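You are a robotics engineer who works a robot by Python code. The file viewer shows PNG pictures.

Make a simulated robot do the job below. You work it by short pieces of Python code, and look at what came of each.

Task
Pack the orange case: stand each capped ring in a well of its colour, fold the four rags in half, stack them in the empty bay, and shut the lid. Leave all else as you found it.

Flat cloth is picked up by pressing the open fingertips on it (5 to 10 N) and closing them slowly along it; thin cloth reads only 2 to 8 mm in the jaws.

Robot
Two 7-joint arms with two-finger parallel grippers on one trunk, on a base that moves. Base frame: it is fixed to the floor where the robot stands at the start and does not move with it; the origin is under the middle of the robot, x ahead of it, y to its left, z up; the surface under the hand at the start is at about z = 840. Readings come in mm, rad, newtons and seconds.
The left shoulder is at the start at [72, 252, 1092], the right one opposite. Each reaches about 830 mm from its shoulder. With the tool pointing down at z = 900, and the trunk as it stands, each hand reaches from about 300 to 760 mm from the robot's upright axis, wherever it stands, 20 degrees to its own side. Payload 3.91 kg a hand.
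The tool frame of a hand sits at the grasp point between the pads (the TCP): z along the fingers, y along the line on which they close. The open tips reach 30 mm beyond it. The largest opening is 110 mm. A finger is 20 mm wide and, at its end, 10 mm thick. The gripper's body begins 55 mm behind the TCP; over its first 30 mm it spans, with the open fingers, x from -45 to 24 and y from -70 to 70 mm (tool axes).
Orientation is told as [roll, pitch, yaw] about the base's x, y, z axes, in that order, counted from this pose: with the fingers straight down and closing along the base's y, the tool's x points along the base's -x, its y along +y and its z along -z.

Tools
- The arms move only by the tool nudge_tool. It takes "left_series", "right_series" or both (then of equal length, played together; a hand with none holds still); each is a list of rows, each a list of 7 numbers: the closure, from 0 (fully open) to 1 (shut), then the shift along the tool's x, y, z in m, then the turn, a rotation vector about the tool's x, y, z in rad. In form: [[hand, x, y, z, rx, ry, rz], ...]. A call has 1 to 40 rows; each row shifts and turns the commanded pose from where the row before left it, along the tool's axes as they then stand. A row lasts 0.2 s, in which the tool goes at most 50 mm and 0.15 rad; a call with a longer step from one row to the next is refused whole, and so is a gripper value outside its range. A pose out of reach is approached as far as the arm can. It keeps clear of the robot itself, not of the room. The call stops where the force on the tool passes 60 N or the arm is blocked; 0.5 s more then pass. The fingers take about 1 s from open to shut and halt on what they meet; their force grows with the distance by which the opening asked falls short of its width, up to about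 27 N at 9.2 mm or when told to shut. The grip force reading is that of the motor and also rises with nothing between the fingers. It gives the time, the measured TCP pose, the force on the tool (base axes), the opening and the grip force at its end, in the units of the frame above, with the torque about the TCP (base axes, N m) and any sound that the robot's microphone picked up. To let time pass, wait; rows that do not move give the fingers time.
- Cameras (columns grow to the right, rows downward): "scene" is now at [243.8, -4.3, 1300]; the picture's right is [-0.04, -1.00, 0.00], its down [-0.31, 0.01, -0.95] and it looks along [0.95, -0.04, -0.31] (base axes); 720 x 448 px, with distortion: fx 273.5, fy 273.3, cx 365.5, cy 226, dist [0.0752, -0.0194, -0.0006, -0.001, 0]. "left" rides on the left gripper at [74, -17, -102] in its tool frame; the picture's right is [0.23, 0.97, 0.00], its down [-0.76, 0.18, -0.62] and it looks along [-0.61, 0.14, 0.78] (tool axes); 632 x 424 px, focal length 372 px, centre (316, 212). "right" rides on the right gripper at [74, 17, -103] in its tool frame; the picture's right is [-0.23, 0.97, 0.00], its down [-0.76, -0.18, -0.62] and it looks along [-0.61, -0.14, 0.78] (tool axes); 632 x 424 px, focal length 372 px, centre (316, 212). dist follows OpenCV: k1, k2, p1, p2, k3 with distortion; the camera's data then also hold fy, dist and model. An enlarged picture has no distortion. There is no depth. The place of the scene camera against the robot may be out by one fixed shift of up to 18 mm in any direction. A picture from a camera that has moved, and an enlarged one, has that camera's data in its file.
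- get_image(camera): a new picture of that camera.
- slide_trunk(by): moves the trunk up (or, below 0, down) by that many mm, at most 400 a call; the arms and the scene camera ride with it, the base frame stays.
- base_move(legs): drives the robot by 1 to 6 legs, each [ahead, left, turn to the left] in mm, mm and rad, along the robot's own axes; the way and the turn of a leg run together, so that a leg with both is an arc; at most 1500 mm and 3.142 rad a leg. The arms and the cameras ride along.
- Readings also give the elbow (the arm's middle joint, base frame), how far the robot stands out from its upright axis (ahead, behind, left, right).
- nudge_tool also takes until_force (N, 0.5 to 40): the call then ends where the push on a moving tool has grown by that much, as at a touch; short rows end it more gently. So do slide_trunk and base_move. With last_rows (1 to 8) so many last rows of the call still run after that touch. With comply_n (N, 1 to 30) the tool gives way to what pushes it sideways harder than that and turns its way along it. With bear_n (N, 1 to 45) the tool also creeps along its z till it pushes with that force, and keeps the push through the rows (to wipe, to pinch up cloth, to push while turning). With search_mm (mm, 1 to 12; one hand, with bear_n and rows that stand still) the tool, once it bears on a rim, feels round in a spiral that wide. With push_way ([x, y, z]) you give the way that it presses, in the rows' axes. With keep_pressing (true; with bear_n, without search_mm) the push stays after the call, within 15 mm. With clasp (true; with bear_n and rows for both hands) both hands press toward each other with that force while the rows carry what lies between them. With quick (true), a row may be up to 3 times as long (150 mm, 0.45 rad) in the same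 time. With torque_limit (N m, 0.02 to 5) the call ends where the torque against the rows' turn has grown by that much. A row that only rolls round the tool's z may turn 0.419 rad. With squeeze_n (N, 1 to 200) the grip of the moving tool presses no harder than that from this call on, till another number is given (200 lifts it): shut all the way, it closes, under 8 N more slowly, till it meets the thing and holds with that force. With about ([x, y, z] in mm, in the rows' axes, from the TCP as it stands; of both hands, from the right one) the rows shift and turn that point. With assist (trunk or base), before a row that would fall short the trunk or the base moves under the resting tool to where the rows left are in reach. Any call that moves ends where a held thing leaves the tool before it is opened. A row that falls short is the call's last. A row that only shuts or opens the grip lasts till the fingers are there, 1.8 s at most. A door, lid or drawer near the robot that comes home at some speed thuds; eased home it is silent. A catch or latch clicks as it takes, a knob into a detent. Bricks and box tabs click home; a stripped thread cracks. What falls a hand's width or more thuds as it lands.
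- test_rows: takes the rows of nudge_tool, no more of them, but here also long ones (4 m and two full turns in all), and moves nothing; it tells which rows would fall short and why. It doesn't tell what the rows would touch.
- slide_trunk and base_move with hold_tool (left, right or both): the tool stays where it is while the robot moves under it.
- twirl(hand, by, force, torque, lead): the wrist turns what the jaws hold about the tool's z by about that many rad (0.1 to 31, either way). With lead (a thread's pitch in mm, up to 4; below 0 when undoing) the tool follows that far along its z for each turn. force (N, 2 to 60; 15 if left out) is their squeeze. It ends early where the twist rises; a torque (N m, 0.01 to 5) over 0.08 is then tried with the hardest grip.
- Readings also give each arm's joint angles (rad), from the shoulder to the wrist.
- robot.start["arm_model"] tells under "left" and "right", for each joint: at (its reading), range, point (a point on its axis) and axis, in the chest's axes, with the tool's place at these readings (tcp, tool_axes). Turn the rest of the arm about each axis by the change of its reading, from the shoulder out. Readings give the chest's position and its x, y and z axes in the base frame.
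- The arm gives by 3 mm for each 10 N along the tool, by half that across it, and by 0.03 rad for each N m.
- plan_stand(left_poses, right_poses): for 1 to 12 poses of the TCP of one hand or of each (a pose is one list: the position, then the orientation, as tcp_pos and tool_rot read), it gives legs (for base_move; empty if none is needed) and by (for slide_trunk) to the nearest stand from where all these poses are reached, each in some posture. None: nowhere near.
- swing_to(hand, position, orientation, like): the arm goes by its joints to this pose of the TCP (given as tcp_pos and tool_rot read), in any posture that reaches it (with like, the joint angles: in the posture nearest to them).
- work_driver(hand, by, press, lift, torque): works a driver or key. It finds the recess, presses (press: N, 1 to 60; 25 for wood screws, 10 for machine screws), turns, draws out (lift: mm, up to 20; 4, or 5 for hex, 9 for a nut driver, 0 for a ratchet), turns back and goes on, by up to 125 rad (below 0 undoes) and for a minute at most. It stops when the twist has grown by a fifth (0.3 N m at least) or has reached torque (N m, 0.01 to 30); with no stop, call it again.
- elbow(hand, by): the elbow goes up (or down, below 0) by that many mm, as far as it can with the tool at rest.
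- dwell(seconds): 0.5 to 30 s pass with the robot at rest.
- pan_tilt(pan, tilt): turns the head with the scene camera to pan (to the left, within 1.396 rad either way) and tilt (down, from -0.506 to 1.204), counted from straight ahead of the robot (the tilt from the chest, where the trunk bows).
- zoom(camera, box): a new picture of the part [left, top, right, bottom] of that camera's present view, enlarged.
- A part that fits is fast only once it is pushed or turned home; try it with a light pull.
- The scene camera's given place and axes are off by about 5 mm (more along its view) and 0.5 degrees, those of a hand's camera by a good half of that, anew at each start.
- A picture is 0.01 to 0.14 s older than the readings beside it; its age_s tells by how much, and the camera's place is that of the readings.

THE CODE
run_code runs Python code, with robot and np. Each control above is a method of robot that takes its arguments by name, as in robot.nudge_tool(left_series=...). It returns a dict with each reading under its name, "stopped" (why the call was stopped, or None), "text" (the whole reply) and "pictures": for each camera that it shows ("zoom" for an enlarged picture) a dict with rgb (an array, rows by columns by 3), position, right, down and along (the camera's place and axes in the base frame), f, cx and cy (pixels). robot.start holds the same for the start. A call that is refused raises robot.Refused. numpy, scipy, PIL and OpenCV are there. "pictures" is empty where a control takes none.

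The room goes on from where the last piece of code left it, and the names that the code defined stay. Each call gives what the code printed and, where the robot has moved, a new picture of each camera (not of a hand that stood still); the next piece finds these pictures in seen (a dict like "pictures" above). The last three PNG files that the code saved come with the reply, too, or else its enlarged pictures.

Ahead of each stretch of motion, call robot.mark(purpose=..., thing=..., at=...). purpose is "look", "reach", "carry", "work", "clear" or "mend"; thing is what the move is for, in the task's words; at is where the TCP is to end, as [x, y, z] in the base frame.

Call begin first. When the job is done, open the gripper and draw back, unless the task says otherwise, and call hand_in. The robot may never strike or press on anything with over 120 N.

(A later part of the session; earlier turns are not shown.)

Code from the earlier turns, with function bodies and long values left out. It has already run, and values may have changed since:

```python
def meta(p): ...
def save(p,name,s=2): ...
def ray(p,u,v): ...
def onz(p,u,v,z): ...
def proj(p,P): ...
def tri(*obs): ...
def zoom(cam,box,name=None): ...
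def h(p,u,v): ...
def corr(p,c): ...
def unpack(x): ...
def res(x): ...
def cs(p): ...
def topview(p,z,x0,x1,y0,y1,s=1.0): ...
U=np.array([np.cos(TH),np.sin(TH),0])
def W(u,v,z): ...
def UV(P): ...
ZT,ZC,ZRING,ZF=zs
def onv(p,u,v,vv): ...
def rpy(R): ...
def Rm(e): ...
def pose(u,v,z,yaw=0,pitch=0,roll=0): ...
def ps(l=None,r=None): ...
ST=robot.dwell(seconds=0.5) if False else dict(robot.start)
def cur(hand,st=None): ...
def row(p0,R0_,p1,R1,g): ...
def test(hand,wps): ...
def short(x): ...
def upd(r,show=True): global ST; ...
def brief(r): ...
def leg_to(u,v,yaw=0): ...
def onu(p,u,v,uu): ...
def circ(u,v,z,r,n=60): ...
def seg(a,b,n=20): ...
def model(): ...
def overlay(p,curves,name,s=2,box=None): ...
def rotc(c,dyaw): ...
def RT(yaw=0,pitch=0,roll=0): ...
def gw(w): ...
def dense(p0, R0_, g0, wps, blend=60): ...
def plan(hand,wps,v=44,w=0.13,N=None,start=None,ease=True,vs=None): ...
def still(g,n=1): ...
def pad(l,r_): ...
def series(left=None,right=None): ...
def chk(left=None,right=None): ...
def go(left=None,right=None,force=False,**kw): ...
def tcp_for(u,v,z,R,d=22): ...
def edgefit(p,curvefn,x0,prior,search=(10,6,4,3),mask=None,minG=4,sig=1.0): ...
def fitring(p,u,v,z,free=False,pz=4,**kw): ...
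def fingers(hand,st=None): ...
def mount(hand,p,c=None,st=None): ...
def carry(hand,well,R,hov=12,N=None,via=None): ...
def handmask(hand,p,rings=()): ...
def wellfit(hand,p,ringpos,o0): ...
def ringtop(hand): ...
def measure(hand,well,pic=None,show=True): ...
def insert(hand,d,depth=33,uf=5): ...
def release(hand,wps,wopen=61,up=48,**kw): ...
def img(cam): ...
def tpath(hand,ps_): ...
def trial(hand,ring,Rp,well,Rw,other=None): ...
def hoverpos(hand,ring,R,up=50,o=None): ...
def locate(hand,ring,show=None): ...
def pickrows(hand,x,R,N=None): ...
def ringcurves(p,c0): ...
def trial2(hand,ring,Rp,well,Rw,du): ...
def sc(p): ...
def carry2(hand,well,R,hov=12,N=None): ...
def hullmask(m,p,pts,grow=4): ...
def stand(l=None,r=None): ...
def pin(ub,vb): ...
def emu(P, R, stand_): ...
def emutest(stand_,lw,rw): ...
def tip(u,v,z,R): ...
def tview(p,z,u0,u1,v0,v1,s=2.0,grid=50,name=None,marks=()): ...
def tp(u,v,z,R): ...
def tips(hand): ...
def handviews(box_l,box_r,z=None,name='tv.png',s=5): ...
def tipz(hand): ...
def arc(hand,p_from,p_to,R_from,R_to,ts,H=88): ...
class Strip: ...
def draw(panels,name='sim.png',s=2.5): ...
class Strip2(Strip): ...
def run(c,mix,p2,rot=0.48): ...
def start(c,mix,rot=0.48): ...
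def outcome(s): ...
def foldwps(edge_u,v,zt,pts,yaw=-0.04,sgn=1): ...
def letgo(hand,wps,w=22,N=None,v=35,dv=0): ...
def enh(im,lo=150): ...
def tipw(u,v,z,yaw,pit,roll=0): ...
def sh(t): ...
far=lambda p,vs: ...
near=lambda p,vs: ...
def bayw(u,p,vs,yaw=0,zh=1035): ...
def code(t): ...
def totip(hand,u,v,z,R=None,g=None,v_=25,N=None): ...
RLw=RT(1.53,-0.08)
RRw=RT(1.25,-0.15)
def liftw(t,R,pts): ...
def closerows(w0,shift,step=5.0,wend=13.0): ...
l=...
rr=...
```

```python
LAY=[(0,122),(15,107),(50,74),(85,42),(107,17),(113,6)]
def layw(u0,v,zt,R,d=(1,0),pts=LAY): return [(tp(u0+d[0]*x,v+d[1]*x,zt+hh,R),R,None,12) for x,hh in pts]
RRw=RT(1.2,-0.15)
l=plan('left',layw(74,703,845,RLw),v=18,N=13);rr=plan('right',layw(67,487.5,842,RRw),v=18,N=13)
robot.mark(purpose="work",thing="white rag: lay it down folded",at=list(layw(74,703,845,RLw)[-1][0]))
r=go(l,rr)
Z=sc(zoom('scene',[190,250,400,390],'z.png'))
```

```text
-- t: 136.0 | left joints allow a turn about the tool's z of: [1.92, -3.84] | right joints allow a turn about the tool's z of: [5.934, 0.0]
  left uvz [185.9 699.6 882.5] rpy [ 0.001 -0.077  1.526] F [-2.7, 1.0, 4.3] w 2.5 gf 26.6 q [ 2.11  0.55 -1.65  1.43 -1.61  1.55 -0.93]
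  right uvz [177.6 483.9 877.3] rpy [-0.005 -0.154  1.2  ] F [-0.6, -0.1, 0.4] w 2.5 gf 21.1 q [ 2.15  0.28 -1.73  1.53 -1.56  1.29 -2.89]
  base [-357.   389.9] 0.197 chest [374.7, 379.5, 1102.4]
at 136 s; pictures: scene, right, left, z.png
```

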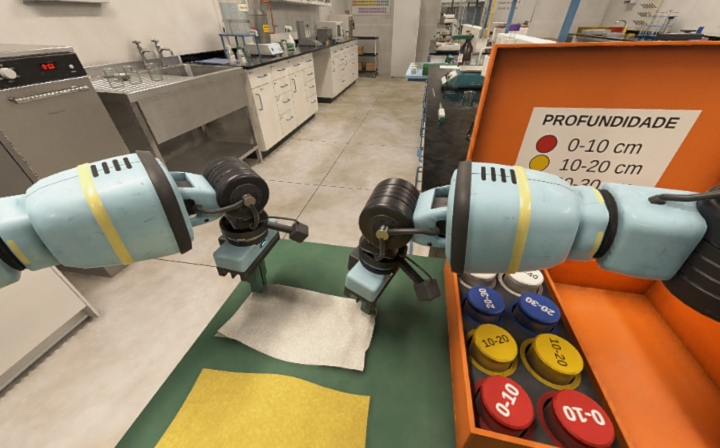

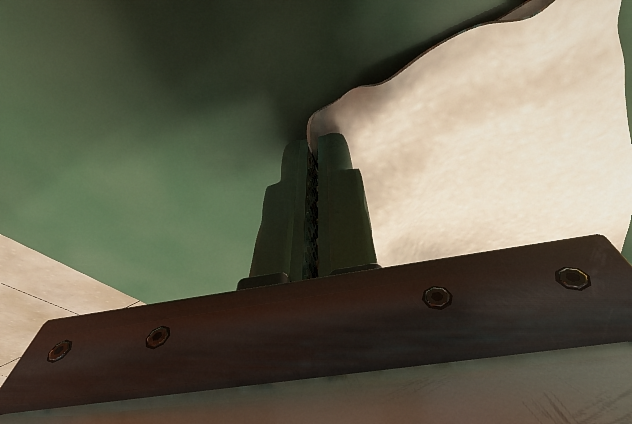

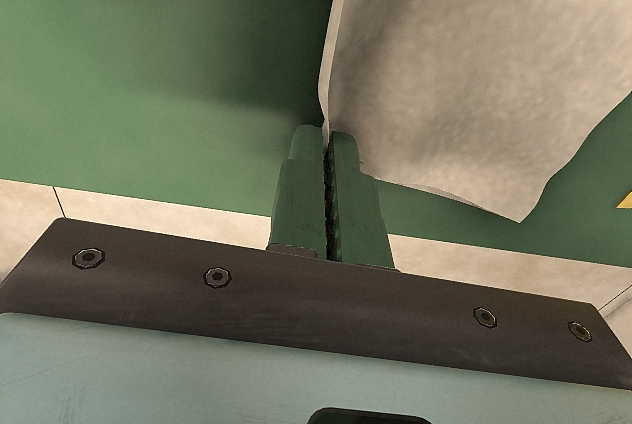

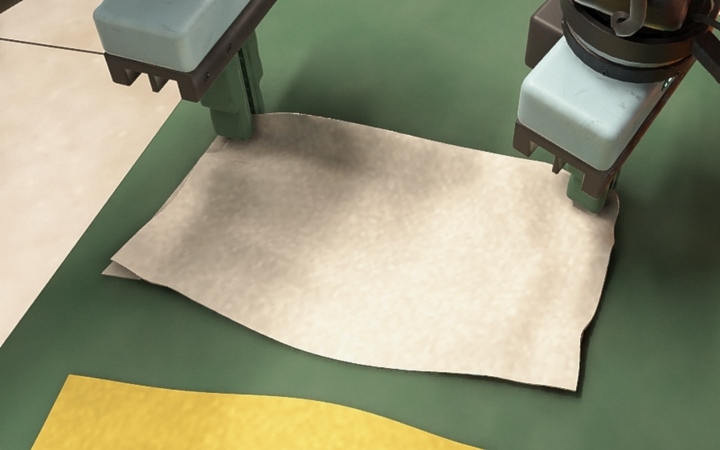

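```python
def letgo2(hand,out,wps,w=15,N=None,v=35):
    # open with the finger on the cloth at rest; out: world direction of the free finger
    p0,R=cur(hand);p1=p0+out*(w-3)/2+[0,0,2.5]
    return [row(p0,R,p1,R,gw(w))]+still(gw(w),1)+plan(hand,[(p1+[0,0,28]+3*out,None,None,12)]+wps,start=(p1,R,gw(w)),N=N,v=v)
RLw=RT(1.55,0);RRw=RT(1.35,0)
l=letgo2('left',U,[(tp(130,680,945,RLw),RLw,gw(38))],N=6);rr=letgo2('right',U,[(tp(130,460,945,RRw),RRw,gw(38))],N=6)
robot.mark(purpose="clear",thing="white rag",at=list(tp(130,680,945,RLw)))
r=go(l,rr)
robot.mark(purpose="reach",thing="yellow rag",at=list(tp(0,705,945,RLw)))
r=upd(robot.base_move(legs=[leg_to(-490,415,0.2)]))
Z=sc(zoom('scene',[130,230,430,440],'z.png'))
tview(sc(img('scene')),ZT+1,-250,240,430,770,2,name='tv.png');
```

```text
-- t: 138.2 | left joints allow a turn about the tool's z of: [2.094, -3.84] | right joints allow a turn about the tool's z of: [6.283, 0.0]
  left uvz [130.4 680.5 973.1] rpy [-0.002  0.005  1.552] F [-0.2, 0.0, 0.2] w 38.5 gf 0.1 q [ 2.24  0.66 -1.56  1.68 -1.45  1.65 -0.77]
  right uvz [131.4 459.3 975.7] rpy [0.002 0.002 1.352] F [-0.3, -0.1, 0.3] w 38.5 gf 0.0 q [ 2.32  0.3  -1.63  1.64 -1.36  1.56 -2.96]
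  base [-357.   389.9] 0.197 chest [375.2, 379.5, 1103.5]
-- t: 139.9
  left uvz [ -3.4 706.9 973.9] rpy [-0.002  0.004  1.554] F [0.0, 0.3, -0.1] w 38.5 gf 0.1 q [ 2.24  0.66 -1.56  1.68 -1.45  1.65 -0.77]
  right uvz [ -2.3 486.5 975.7] rpy [0.002 0.002 1.353] F [-0.3, -0.1, 0.3] w 38.5 gf 0.0 q [ 2.32  0.3  -1.63  1.64 -1.36  1.56 -2.96]
  base [-492.9  415.8] 0.203 chest [254.8, 443.1, 1103.5]
at 140 s; pictures: scene, right, left, z.png, tv.png
```

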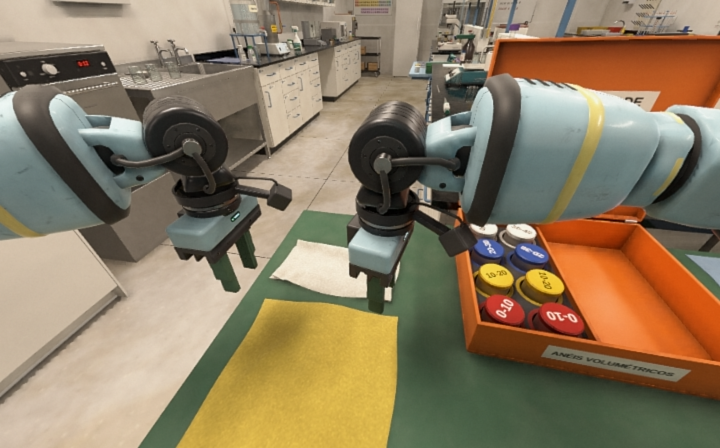

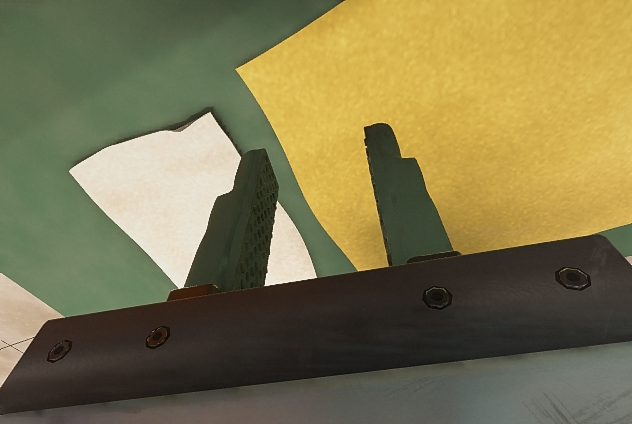

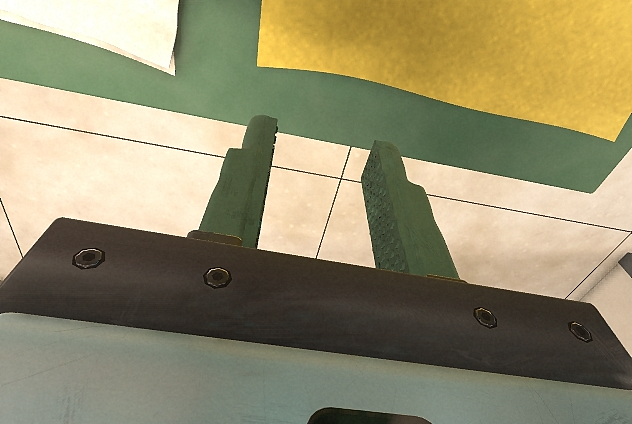

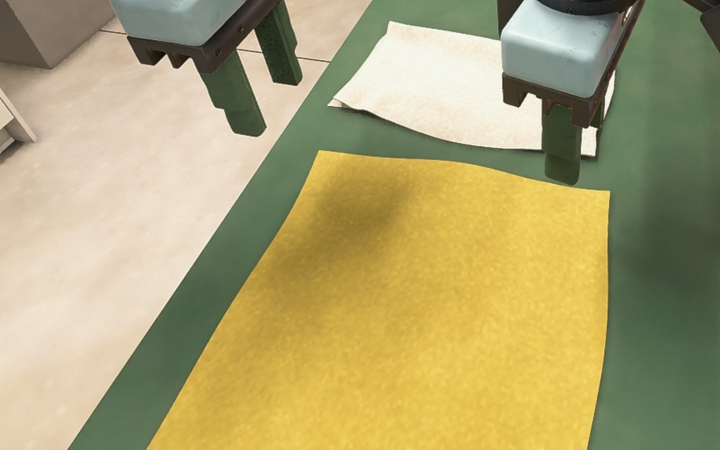

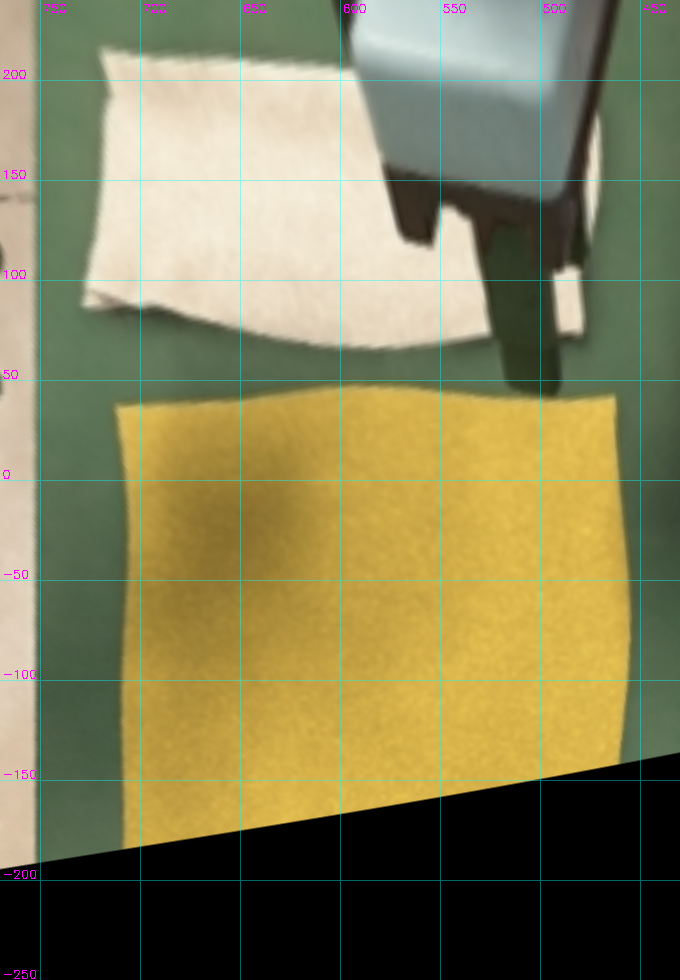

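```python
pl_,pr_=mount('left',seen['left']),mount('right',seen['right'])
print('FL',UV(onz(pl_,258,66,844)),'NL',UV(onz(pl_,612,141,844)),'mid',UV(onz(pl_,420,98,844)),'FR',UV(onz(pr_,235,69,842)))
RLw=RT(1.57,0);RRw=RT(1.45,0)
def down(hand,u,v,z,R,g,N=None,up=45):
    return plan(hand,[(tp(u,v,z+up,R),R,g,30),(tp(u,v,z,R),None,None)],N=N,vs=[40,20])
l=down('left',-88.5,694,853,RLw,gw(35),N=7);rr=down('right',-84,471,850,RRw,gw(35),N=7)
print(len(l),len(rr),chk(l,rr))
```

```text
FL [ 34.4 713.1 844. ] NL [-211.7  710.8  844. ] mid [-70.1 710.7 844. ] FR [ 43.2 461.  842. ]
7 7 every row is in reach
at 140 s; pictures: scene
```

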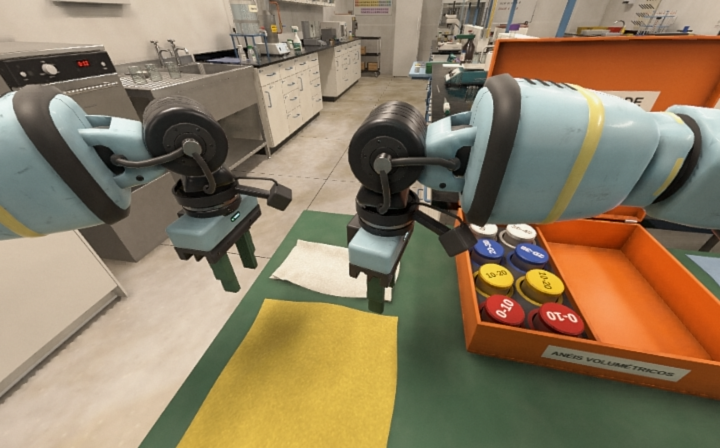

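```python
l=down('left',-88.5,695,852,RLw,gw(35),N=7);rr=down('right',-83,471,849,RRw,gw(35),N=7)
robot.mark(purpose="reach",thing="yellow rag: ends of its middle line",at=list(tp(-88.5,695,846,RLw)))
r=go(l,rr)
robot.mark(purpose="work",thing="yellow rag: fold in half",at=list(tp(20,695,850,RLw)))
g=gw(35)
r=go(still(g,4)+closerows(35,0),still(g,4)+closerows(35,0),bear_n=6)
print(tipz('left'),tipz('right'))
za=zoom('left',[240,70,400,190],'a.png');zb=zoom('right',[240,70,400,190],'b.png')
```

```text
-- t: 141.7 | left joints allow a turn about the tool's z of: [2.443, -3.491] | right joints allow a turn about the tool's z of: [5.76, -0.175]
  left uvz [-88.3 695.4 881.3] rpy [0.004 0.004 1.57 ] F [0.2, 0.3, -0.3] w 35.5 gf 0.1 q [ 2.08  0.82 -1.62  2.05 -1.6   1.52 -0.53]
  right uvz [-82.9 471.3 879.1] rpy [0.    0.003 1.451] F [-0.5, 0.0, 0.4] w 35.5 gf 0.1 q [ 2.19  0.33 -1.75  1.96 -1.54  1.4  -2.77]
  base [-493.4  415.9] 0.203 chest [255.1, 443.0, 1103.6]
-- t: 144.9 | left_mean force: [-0.01, -0.13, 4.95] | right_mean force: [-0.37, -0.18, 4.74] | left joints allow a turn about the tool's z of: [2.443, -3.491] | right joints allow a turn about the tool's z of: [5.76, -0.175]
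  left uvz [-88.9 694.7 876. ] rpy [-0.005  0.003  1.573] F [-0.2, -1.2, 5.5] w 2.5 gf 26.7 q [ 2.07  0.82 -1.63  2.06 -1.62  1.51 -0.53]
  right uvz [-83.4 471.3 872.3] rpy [-0.004  0.     1.448] F [-0.4, -0.6, 7.7] w 2.2 gf 26.9 q [ 2.18  0.33 -1.75  1.96 -1.56  1.4  -2.76]
  base [-493.3  415.9] 0.203 chest [254.5, 442.7, 1103.6]
[-88.7 694.6 846. ] [-83.3 471.3 842.3]
at 145 s; pictures: scene, right, left, a.png, b.png
```

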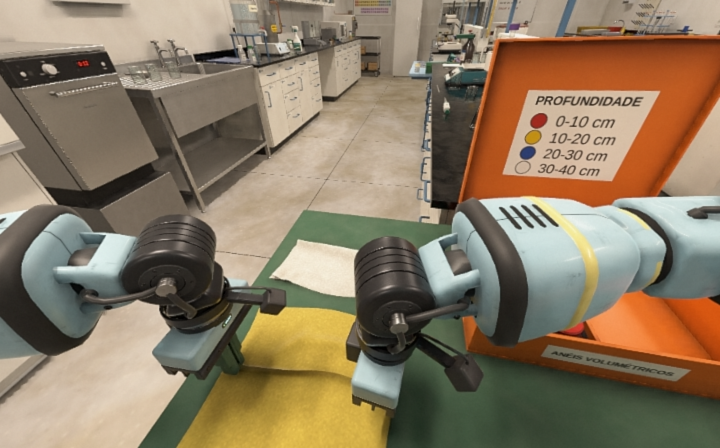

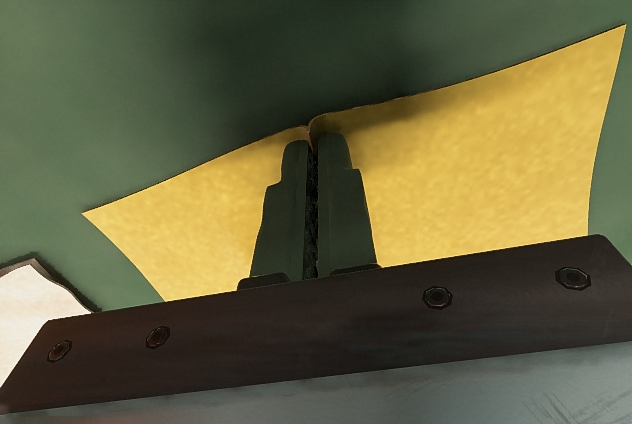

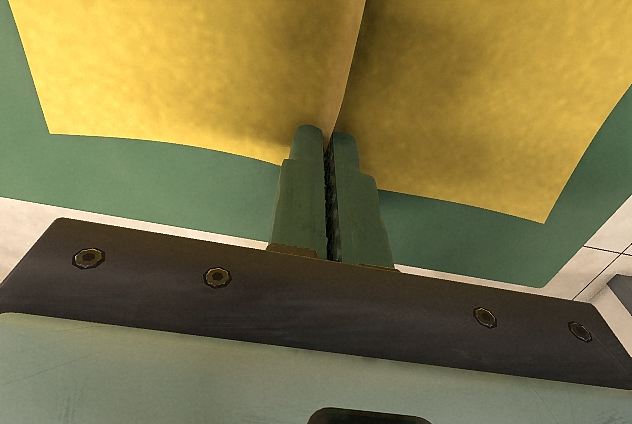

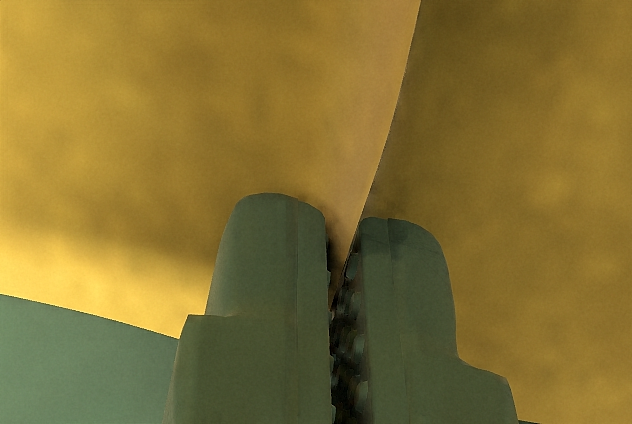

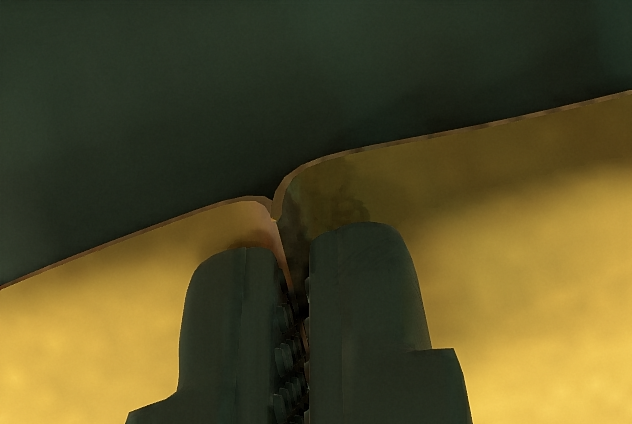

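```python
RRw=RT(1.38,0)
l=plan('left',[(tp(-95,696,844.5+143,RLw),RLw,None)],v=22,N=8);rr=plan('right',[(tp(-90,470,841+143,RRw),RRw,None)],v=22,N=8)
r=go(l,rr)
```

```text
-- t: 147.0 | left joints allow a turn about the tool's z of: [2.443, -3.665] | right joints allow a turn about the tool's z of: [5.934, -0.349]
  left uvz [ -93.7  695.6 1014.9] rpy [0.002 0.002 1.564] F [-0.2, -1.6, 0.0] w 2.2 gf 26.9 q [ 2.31  0.8  -1.47  2.01 -1.32  1.73 -0.54]
  right uvz [ -89.2  469.6 1011.8] rpy [ 0.004 -0.004  1.385] F [0.2, 1.4, 0.1] w 2.2 gf 27.2 q [ 2.4   0.35 -1.54  1.93 -1.26  1.59 -2.74]
  base [-493.3  415.9] 0.203 chest [255.4, 442.9, 1102.0]
at 147 s; pictures: scene, right, left
```

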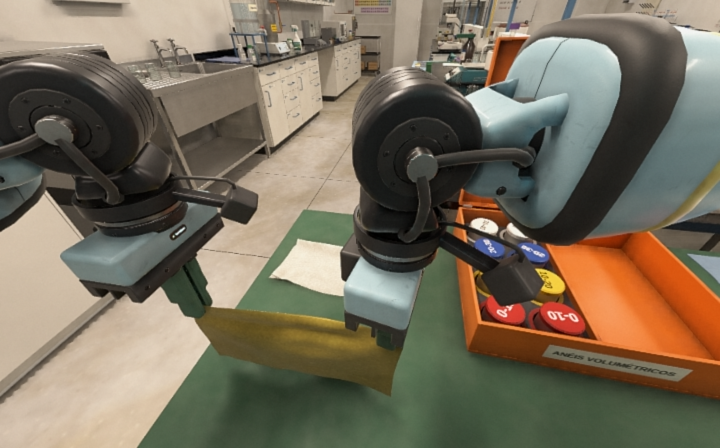

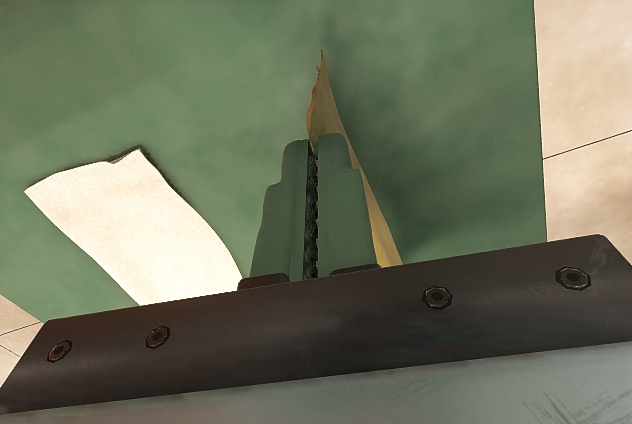

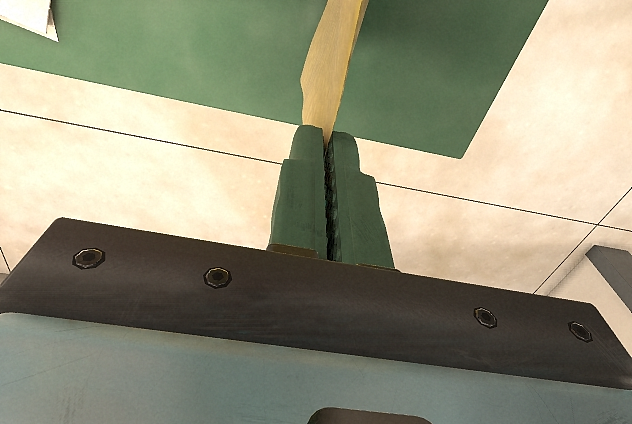

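```python
RRw=RT(1.3,0)
l=plan('left',layw(-97,695,844.5,RLw),v=18,N=12);rr=plan('right',layw(-94,470.7,841,RRw),v=18,N=12)
r=go(l,rr)
Z=sc(zoom('scene',[160,260,430,440],'z.png'))
```

```text
-- t: 150.7 | left joints allow a turn about the tool's z of: [2.094, -3.665] | right joints allow a turn about the tool's z of: [5.934, 0.0]
  left uvz [ 15.9 695.8 880.8] rpy [ 0.002 -0.002  1.575] F [0.2, -2.6, 1.3] w 2.2 gf 26.3 q [ 2.07  0.6  -1.59  1.61 -1.6   1.54 -0.76]
  right uvz [ 19.9 469.9 880.8] rpy [-0.003  0.003  1.301] F [0.8, 0.5, 9.1] w 2.2 gf 27.3 q [ 2.17  0.33 -1.73  1.62 -1.51  1.44 -2.96]
  base [-493.3  415.9] 0.203 chest [255.1, 442.8, 1102.7]
at 151 s; pictures: scene, right, left, z.png
```

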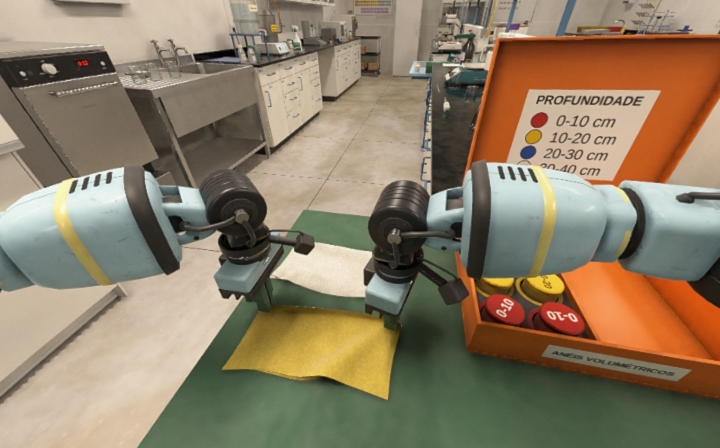

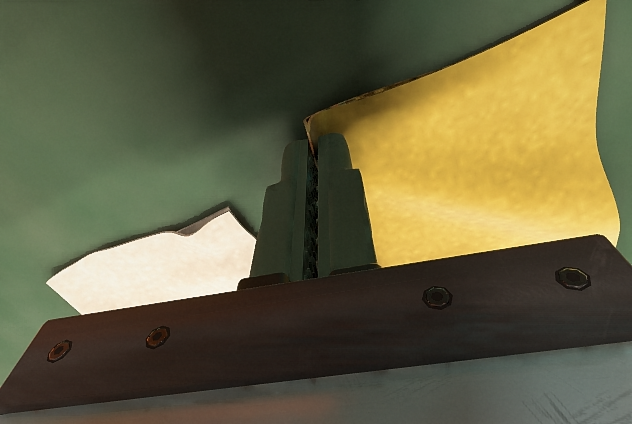

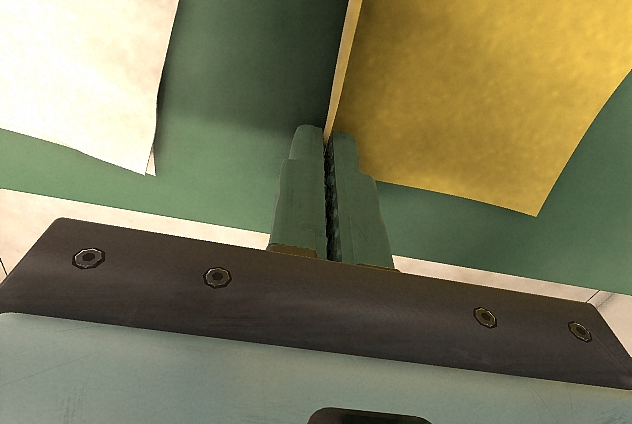

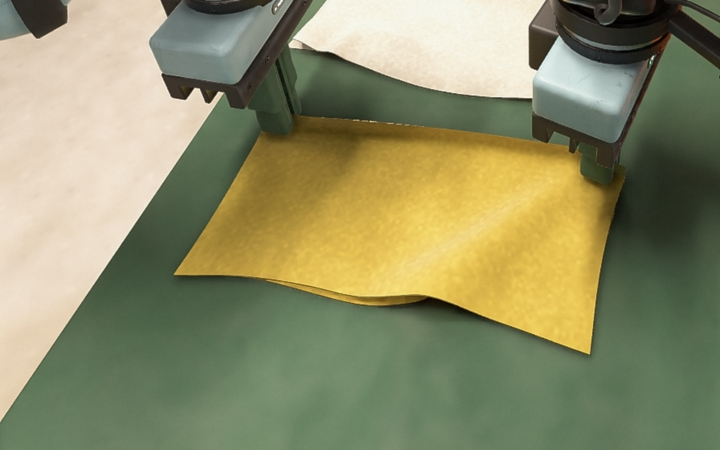

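```python
def foldseq(u,v,y,p,d=1): return [tipw(u,v,930,y,p),tipw(u,v,843,y,p),tipw(u-8*d,v,987,y,p),tipw(u+105*d,v,850,y,p)]
for st in((-490,40,-0.35),(-480,60,-0.4),(-500,20,-0.25)):
    for yl,pp in((-1.3,0),(-1.35,-0.1)):
        print('pink',st,yl,pp,code(emutest(st,foldseq(-85,-122,yl,pp),foldseq(-85,-347,-1.57,pp))))
for st in((-355,125,-0.4),(-365,118,-0.4),(-365,118,-0.35),(-380,108,-0.35)):
    for yl,pp in((-1.2,-0.15),(-1.15,-0.1),(-1.25,-0.25)):
        print('blue',st,yl,pp,code(emutest(st,foldseq(197,-135,yl,pp,-1),foldseq(188,-357,-1.57,pp,-1))))
```

```text
pink (-490, 40, -0.35) -1.3 0 ok
pink (-490, 40, -0.35) -1.35 -0.1 ok
pink (-480, 60, -0.4) -1.3 0 ok
pink (-480, 60, -0.4) -1.35 -0.1 ok
pink (-500, 20, -0.25) -1.3 0 ok
pink (-500, 20, -0.25) -1.35 -0.1 ok
blue (-355, 125, -0.4) -1.2 -0.15 ok
blue (-355, 125, -0.4) -1.15 -0.1 ok
blue (-355, 125, -0.4) -1.25 -0.25 ok
blue (-365, 118, -0.4) -1.2 -0.15 ok
blue (-365, 118, -0.4) -1.15 -0.1 ok
blue (-365, 118, -0.4) -1.25 -0.25 ok
blue (-365, 118, -0.35) -1.2 -0.15 l4:j718
blue (-365, 118, -0.35) -1.15 -0.1 l4:j73
blue (-365, 118, -0.35) -1.25 -0.25 l4:j75
blue (-380, 108, -0.35) -1.2 -0.15 l4:j792
blue (-380, 108, -0.35) -1.15 -0.1 l4:j757
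blue (-380, 108, -0.35) -1.25 -0.25 l4:j781
at 151 s; pictures: scene
```

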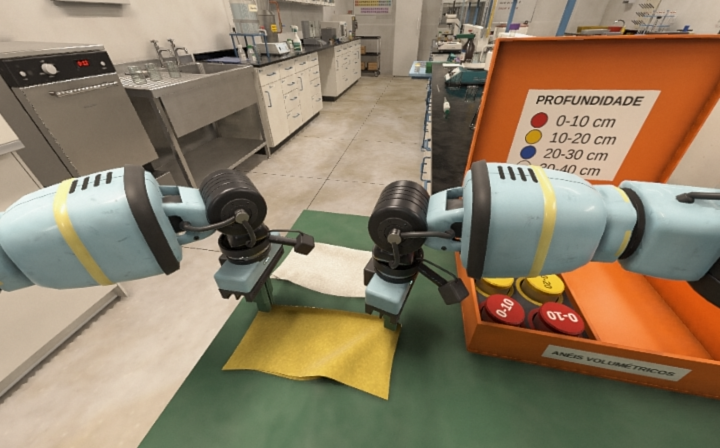

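```python
for st in((-365,118,-0.4),(-375,110,-0.42)):
    print('pink',st,code(emutest(st,foldseq(-85,-122,-1.4,0),foldseq(-85,-347,-1.57,0))))
```

```text
pink (-365, 118, -0.4) ok
pink (-375, 110, -0.42) ok
at 151 s; pictures: scene
```

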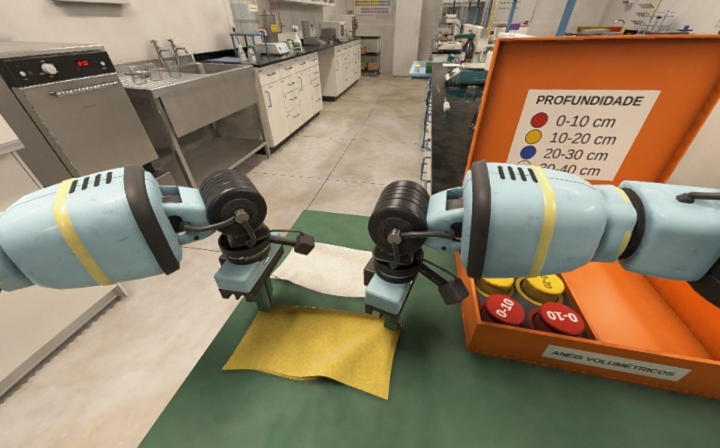

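```python
def rob(x,y,z,yaw=0,pit=0):
    bx,by,a=ST['robot x, y, heading'];R=Rm([0,pit,a+yaw])
    return np.array([bx+np.cos(a)*x-np.sin(a)*y,by+np.sin(a)*x+np.cos(a)*y,z]),R
a,Ra=rob(450,60,995,0.1);b,Rb=rob(470,-200,995,-0.2)
l=letgo2('left',U,[(cur('left')[0]+[0,0,85],None,None,30),(a,Ra,gw(35))],N=13,v=44);rr=letgo2('right',U,[(cur('right')[0]+[0,0,100],None,None,30),(b,Rb,gw(35))],N=13,v=44)
print(len(l),len(rr))
robot.mark(purpose="clear",thing="yellow rag",at=list(a))
r=go(l,rr)
robot.mark(purpose="reach",thing="pink rag",at=list(W(70,0,995)))
r=upd(robot.base_move(legs=[leg_to(-367,120,-0.41)]))
```

```text
15 16
-- t: 154.3 | left joints allow a turn about the tool's z of: [1.396, -4.887] | right joints allow a turn about the tool's z of: [4.887, -1.222]
  left uvz [-65.8 566.  994.5] rpy [-0.002 -0.004  0.299] F [0.2, 0.2, 0.0] w 35.2 gf 0.0 q [ 2.23  0.42 -1.45  1.87 -1.4   1.7  -1.57]
  right uvz [  5.2 314.4 990.8] rpy [ 0.003  0.002 -0.006] F [-0.1, 0.0, 0.2] w 34.0 gf 0.1 q [ 2.45  0.79 -1.74  1.96 -1.31  1.56 -1.78]
  base [-493.4  415.9] 0.203 chest [255.0, 442.6, 1104.0]
-- t: 157.6
  left uvz [ 71.4   3.5 994. ] rpy [ 0.001  0.    -0.31 ] F [0.0, 0.0, -0.2] w 35.2 gf 0.0 q [ 2.23  0.42 -1.45  1.87 -1.4   1.7  -1.57]
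  right uvz [ -14.3 -243.2  990.5] rpy [ 0.002  0.002 -0.615] F [-0.2, 0.2, 0.4] w 34.0 gf 0.0 q [ 2.45  0.79 -1.74  1.96 -1.31  1.56 -1.79]
  base [-361.9  121.3] -0.411 chest [279.9, 95.9, 1104.0]
at 158 s; pictures: scene, right, left
```

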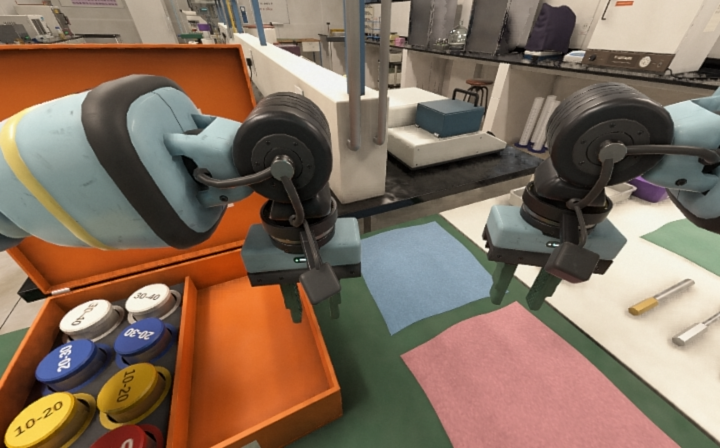

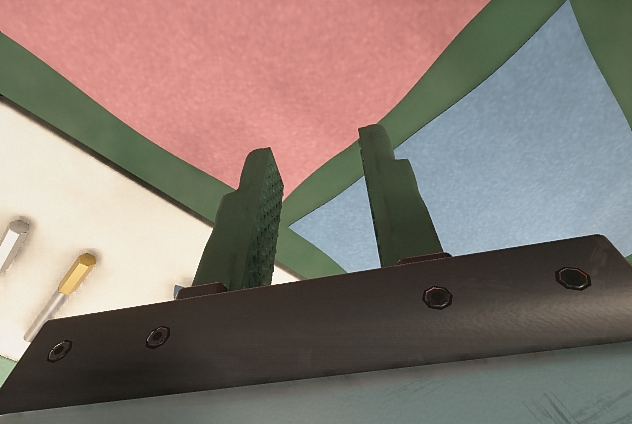

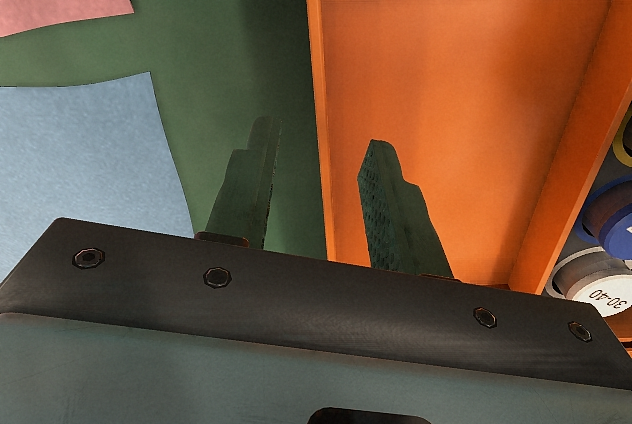

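```python
tview(sc(seen['scene']),ZT+1,-250,350,-420,-60,1.6,name='tv.png')
RLw=RT(-1.42,0);RRw=RT(-1.57,0)
l=plan('left',[(tp(-60,-100,945,RT(-1.1)),RT(-1.1),gw(35),50),(tp(-87.5,-123,890,RLw),RLw,None)],v=40,N=10)
rr=plan('right',[(tp(-72,-330,940,RT(-1.3)),RT(-1.3),gw(35),50),(tp(-85,-345,888,RRw),RRw,None)],v=40,N=len(l))
robot.mark(purpose="reach",thing="pink rag: ends of its middle line",at=list(tp(-87.5,-123,846,RLw)))
r=go(l,rr)
handviews((-240,60,-240,-60),(-240,60,-420,-280),s=3,name='hv.png')
```

```text
-- t: 160.1 | left joints allow a turn about the tool's z of: [0.524, -5.236] | right joints allow a turn about the tool's z of: [4.014, -1.92]
  left uvz [ -87.7 -122.4  919.4] rpy [ 0.001  0.002 -1.418] F [-0.2, -0.2, 0.0] w 35.2 gf 0.0 q [ 2.11 -0.11 -1.53  1.72 -1.56  1.61 -2.32]
  right uvz [ -86.2 -345.   918.4] rpy [ 0.     0.002 -1.572] F [-0.1, 0.0, 0.5] w 34.0 gf 0.1 q [ 2.4   1.15 -1.88  2.08 -1.48  1.48 -1.07]
  base [-361.8  121.1] -0.411 chest [279.8, 96.1, 1103.7]
at 160 s; pictures: scene, right, left, tv.png, hv.png
```

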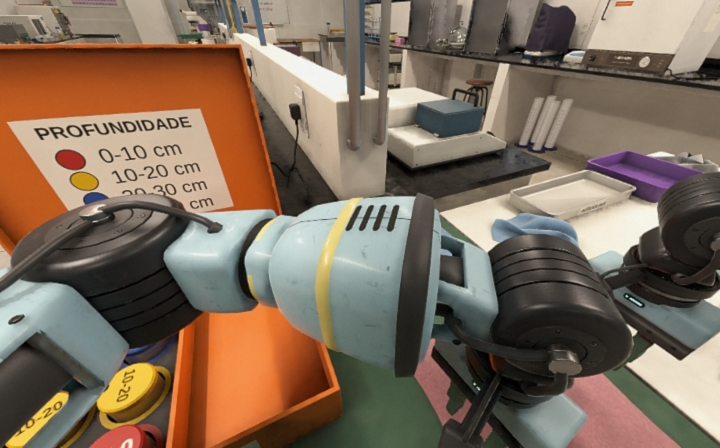

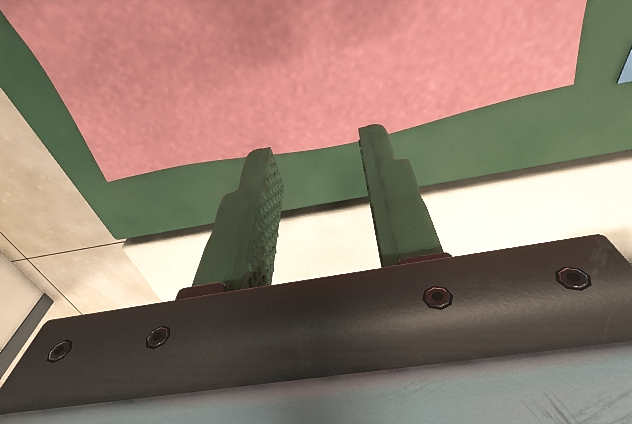

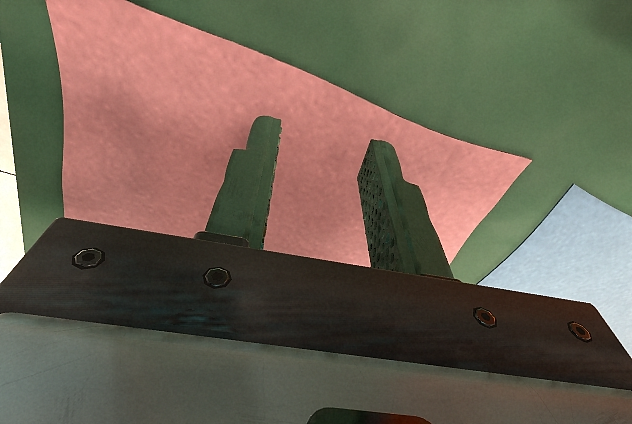

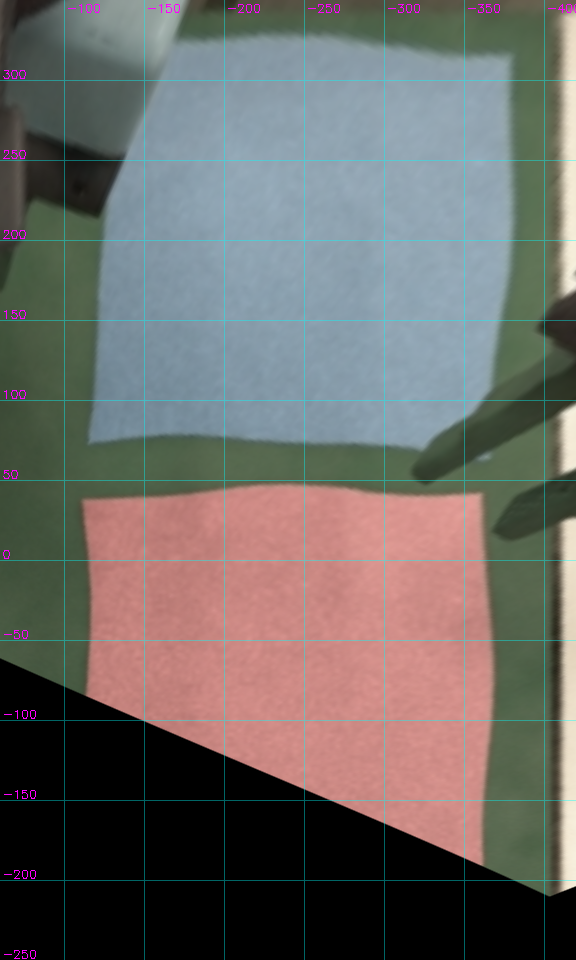

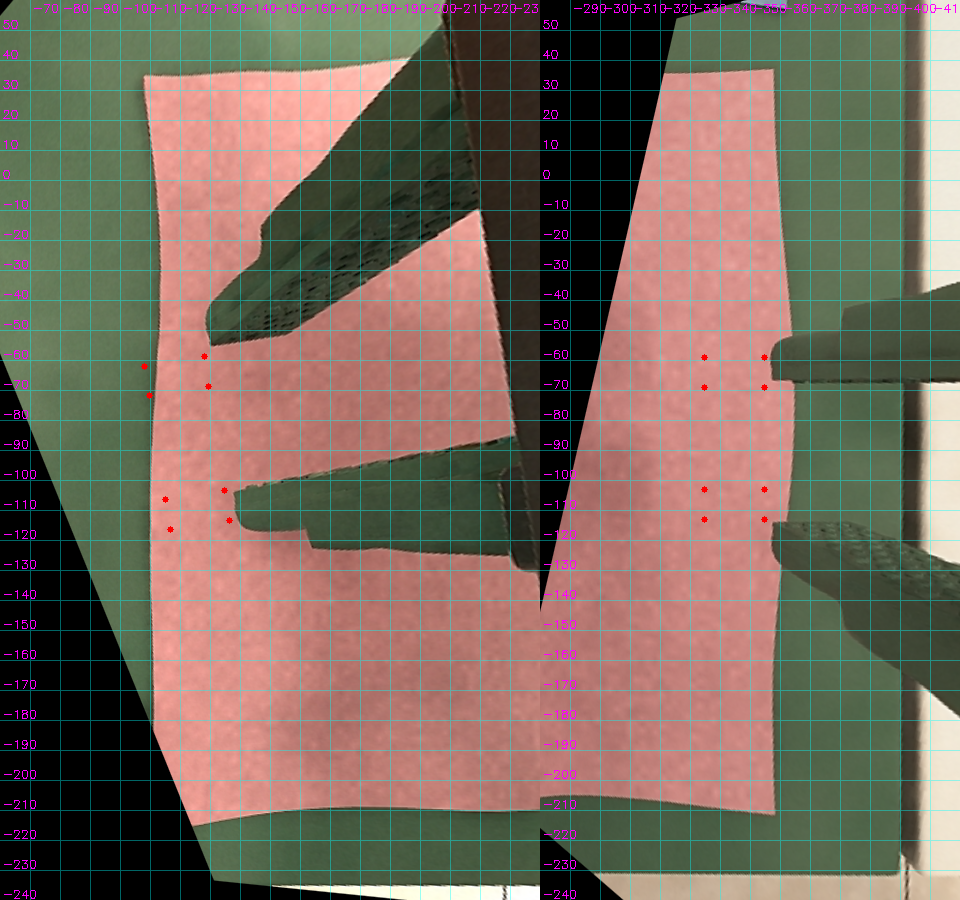

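```python
l=plan('left',[(tp(-90.3,-126,851,RLw),RLw,None)],v=20,N=3);rr=plan('right',[(tp(-87.3,-349,848,RRw),RRw,None)],v=20,N=3)
r=go(l,rr)
robot.mark(purpose="work",thing="pink rag: fold in half",at=list(tp(10,-126,850,RLw)))
g=gw(35)
r=go(still(g,4)+closerows(35,0),still(g,4)+closerows(35,0),bear_n=6)
print(tipz('left'),tipz('right'))
```

```text
-- t: 161.4 | left joints allow a turn about the tool's z of: [0.524, -5.411] | right joints allow a turn about the tool's z of: [4.014, -1.92]
  left uvz [ -90.1 -126.3  881.9] rpy [ 0.002  0.002 -1.423] F [0.1, -0.1, 0.0] w 35.2 gf 0.1 q [ 2.05 -0.12 -1.6   1.71 -1.62  1.56 -2.33]
  right uvz [ -86.6 -348.5  877.4] rpy [ 0.    0.   -1.57] F [-0.2, 0.3, 0.3] w 34.0 gf 0.1 q [ 2.31  1.15 -1.91  2.07 -1.56  1.4  -1.08]
  base [-361.8  121.1] -0.411 chest [279.9, 96.1, 1103.7]
-- t: 168.9 | left_mean force: [0.87, -0.26, 5.5] | right_mean force: [-2.08, 0.96, 5.5] | left joints allow a turn about the tool's z of: [0.524, -5.411] | right joints allow a turn about the tool's z of: [4.014, -1.92]
  left uvz [ -90.9 -126.   875.6] rpy [ 0.002 -0.005 -1.421] F [0.9, -0.6, 3.9] w 2.5 gf 27.3 q [ 2.04 -0.12 -1.61  1.71 -1.64  1.55 -2.32]
  right uvz [ -87.1 -347.9  872.1] rpy [ 0.    -0.007 -1.573] F [-3.3, 1.2, 8.2] w 4.5 gf 2.9 q [ 2.29  1.15 -1.9   2.08 -1.58  1.4  -1.06]
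  base [-361.8  121.1] -0.411 chest [279.6, 96.8, 1104.0]
[ -90.9 -126.2  845.6] [ -87.1 -348.2  842.1]
at 169 s; pictures: scene, right, left
```

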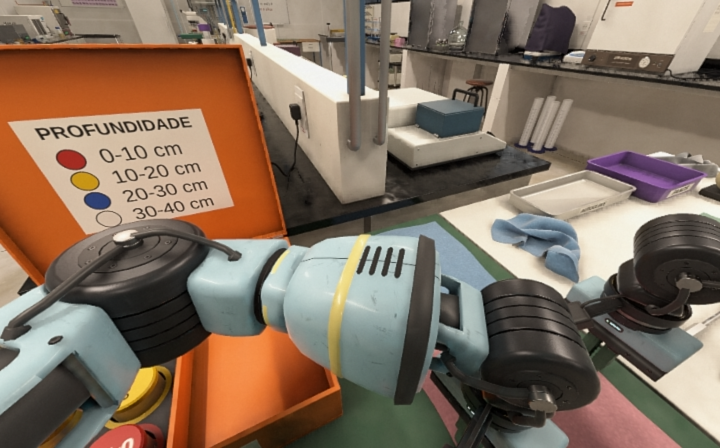

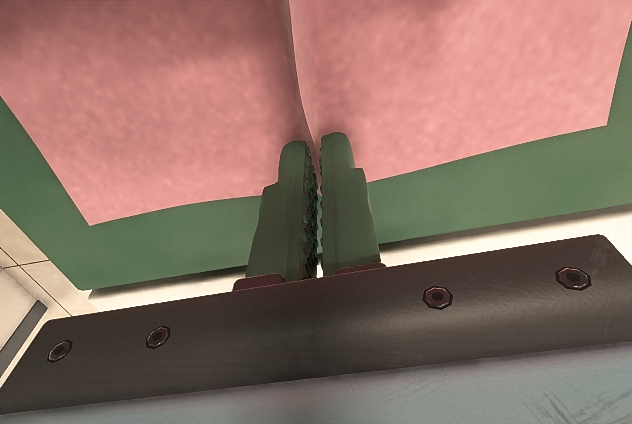

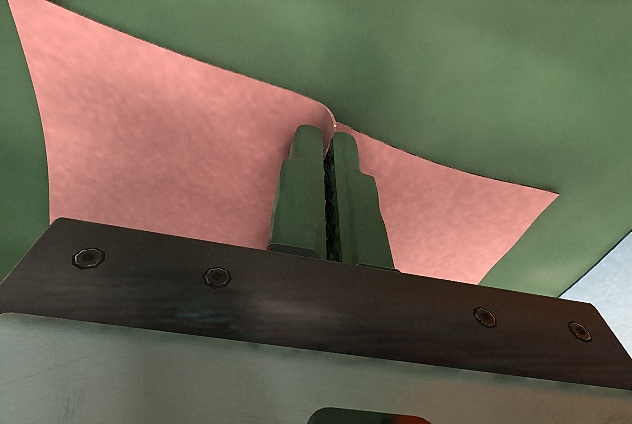

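```python
def firm(hd): return ST[hd+'_grip_force']>12 and 1.2<ST[hd+'_grip_width']<9
def easeup(maxn=3,dz=2.6):
    for k in range(maxn):
        need=[hd for hd in('left','right') if not firm(hd)]
        if not need: return True
        if any(ST[hd+'_grip_width']<1.2 for hd in need): return False
        go(**{hd:[[1.0,0,0,-dz/1000,0,0,0]]+still(1.0,3) for hd in need})
    return all(firm(hd) for hd in('left','right'))
ok=easeup(dz=3.2);print(ok)
if ok:
    l=plan('left',[(tp(-103,-126.2,844+143,RLw),RLw,None)],v=22,N=8);rr=plan('right',[(tp(-100,-348,841+143,RRw),RRw,None)],v=22,N=8)
    r=go(l,rr)
```

```text
-- t: 169.8 | left_mean force: [0.5, 0.37, 5.13] | right_mean force: [-0.41, 0.82, 0.58] | right joints allow a turn about the tool's z of: [4.014, -1.92]
  left uvz [ -90.8 -126.1  875.6] rpy [ 0.002 -0.004 -1.421] F [0.5, 0.3, 5.3] w 2.5 gf 27.3 q [ 2.04 -0.12 -1.61  1.71 -1.64  1.55 -2.32]
  right uvz [ -86.2 -347.9  872.9] rpy [ 0.    -0.005 -1.573] F [-0.3, 0.9, 0.3] w 2.2 gf 27.4 q [ 2.29  1.15 -1.9   2.08 -1.58  1.4  -1.06]
  base [-361.8  121.1] -0.411 chest [279.9, 96.5, 1103.9]
True
-- t: 171.9 | left joints allow a turn about the tool's z of: [0.698, -5.585] | right joints allow a turn about the tool's z of: [4.014, -1.92]
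  left uvz [-102.3 -126.  1014.2] rpy [-0.003 -0.002 -1.425] F [-0.3, -0.6, 0.1] w 2.5 gf 26.9 q [ 2.27 -0.14 -1.39  1.66 -1.38  1.71 -2.32]
  right uvz [-100.1 -348.9 1014.7] rpy [ 0.003  0.004 -1.569] F [0.1, 0.5, 0.1] w 2.2 gf 27.3 q [ 2.56  1.17 -1.76  2.06 -1.3   1.7  -1.1 ]
  base [-361.8  121.1] -0.411 chest [279.9, 96.1, 1103.2]
at 172 s; pictures: scene, right, left
```

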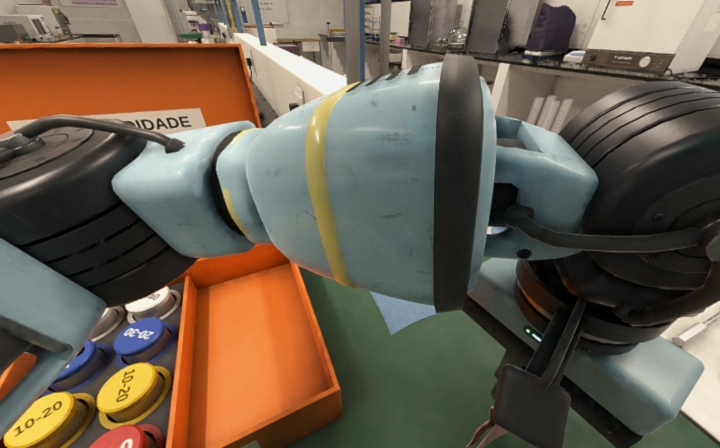

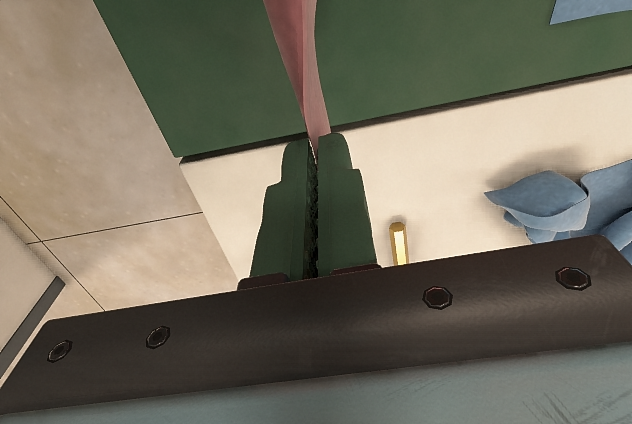

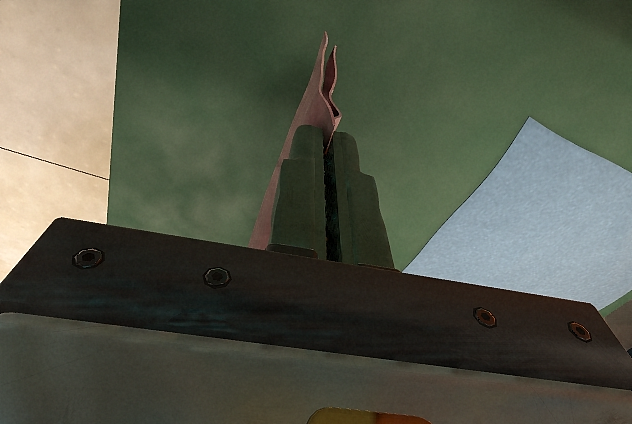

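```python
LAY=[(0,122),(15,107),(50,74),(85,42),(106,20),(112,10)]
RLw=RT(-1.38,0)
l=plan('left',layw(-106,-126.2,844,RLw,pts=LAY),v=18,N=12);rr=plan('right',layw(-104,-348,841,RRw,pts=LAY),v=18,N=12)
r=go(l,rr)
za=mount('left',zoom('left',[0,0,632,300],'a.png'));zb=mount('right',zoom('right',[0,0,632,300],'b.png'))
```

```text
-- t: 176.4 | left joints allow a turn about the tool's z of: [0.349, -5.585] | right joints allow a turn about the tool's z of: [4.189, -1.745]
  left uvz [   5.3 -125.5  885.4] rpy [ 0.002 -0.002 -1.38 ] F [-0.2, -0.5, 2.2] w 2.5 gf 26.8 q [ 2.07  0.01 -1.6   1.57 -1.6   1.54 -2.55]
  right uvz [   6.9 -348.4  881.8] rpy [ 0.    -0.003 -1.57 ] F [-0.7, 0.9, 3.4] w 2.5 gf 26.7 q [ 2.26  0.88 -1.85  1.74 -1.5   1.4  -1.14]
  base [-361.9  121.1] -0.411 chest [279.5, 96.9, 1104.6]
at 176 s; pictures: scene, right, left, a.png, b.png
```

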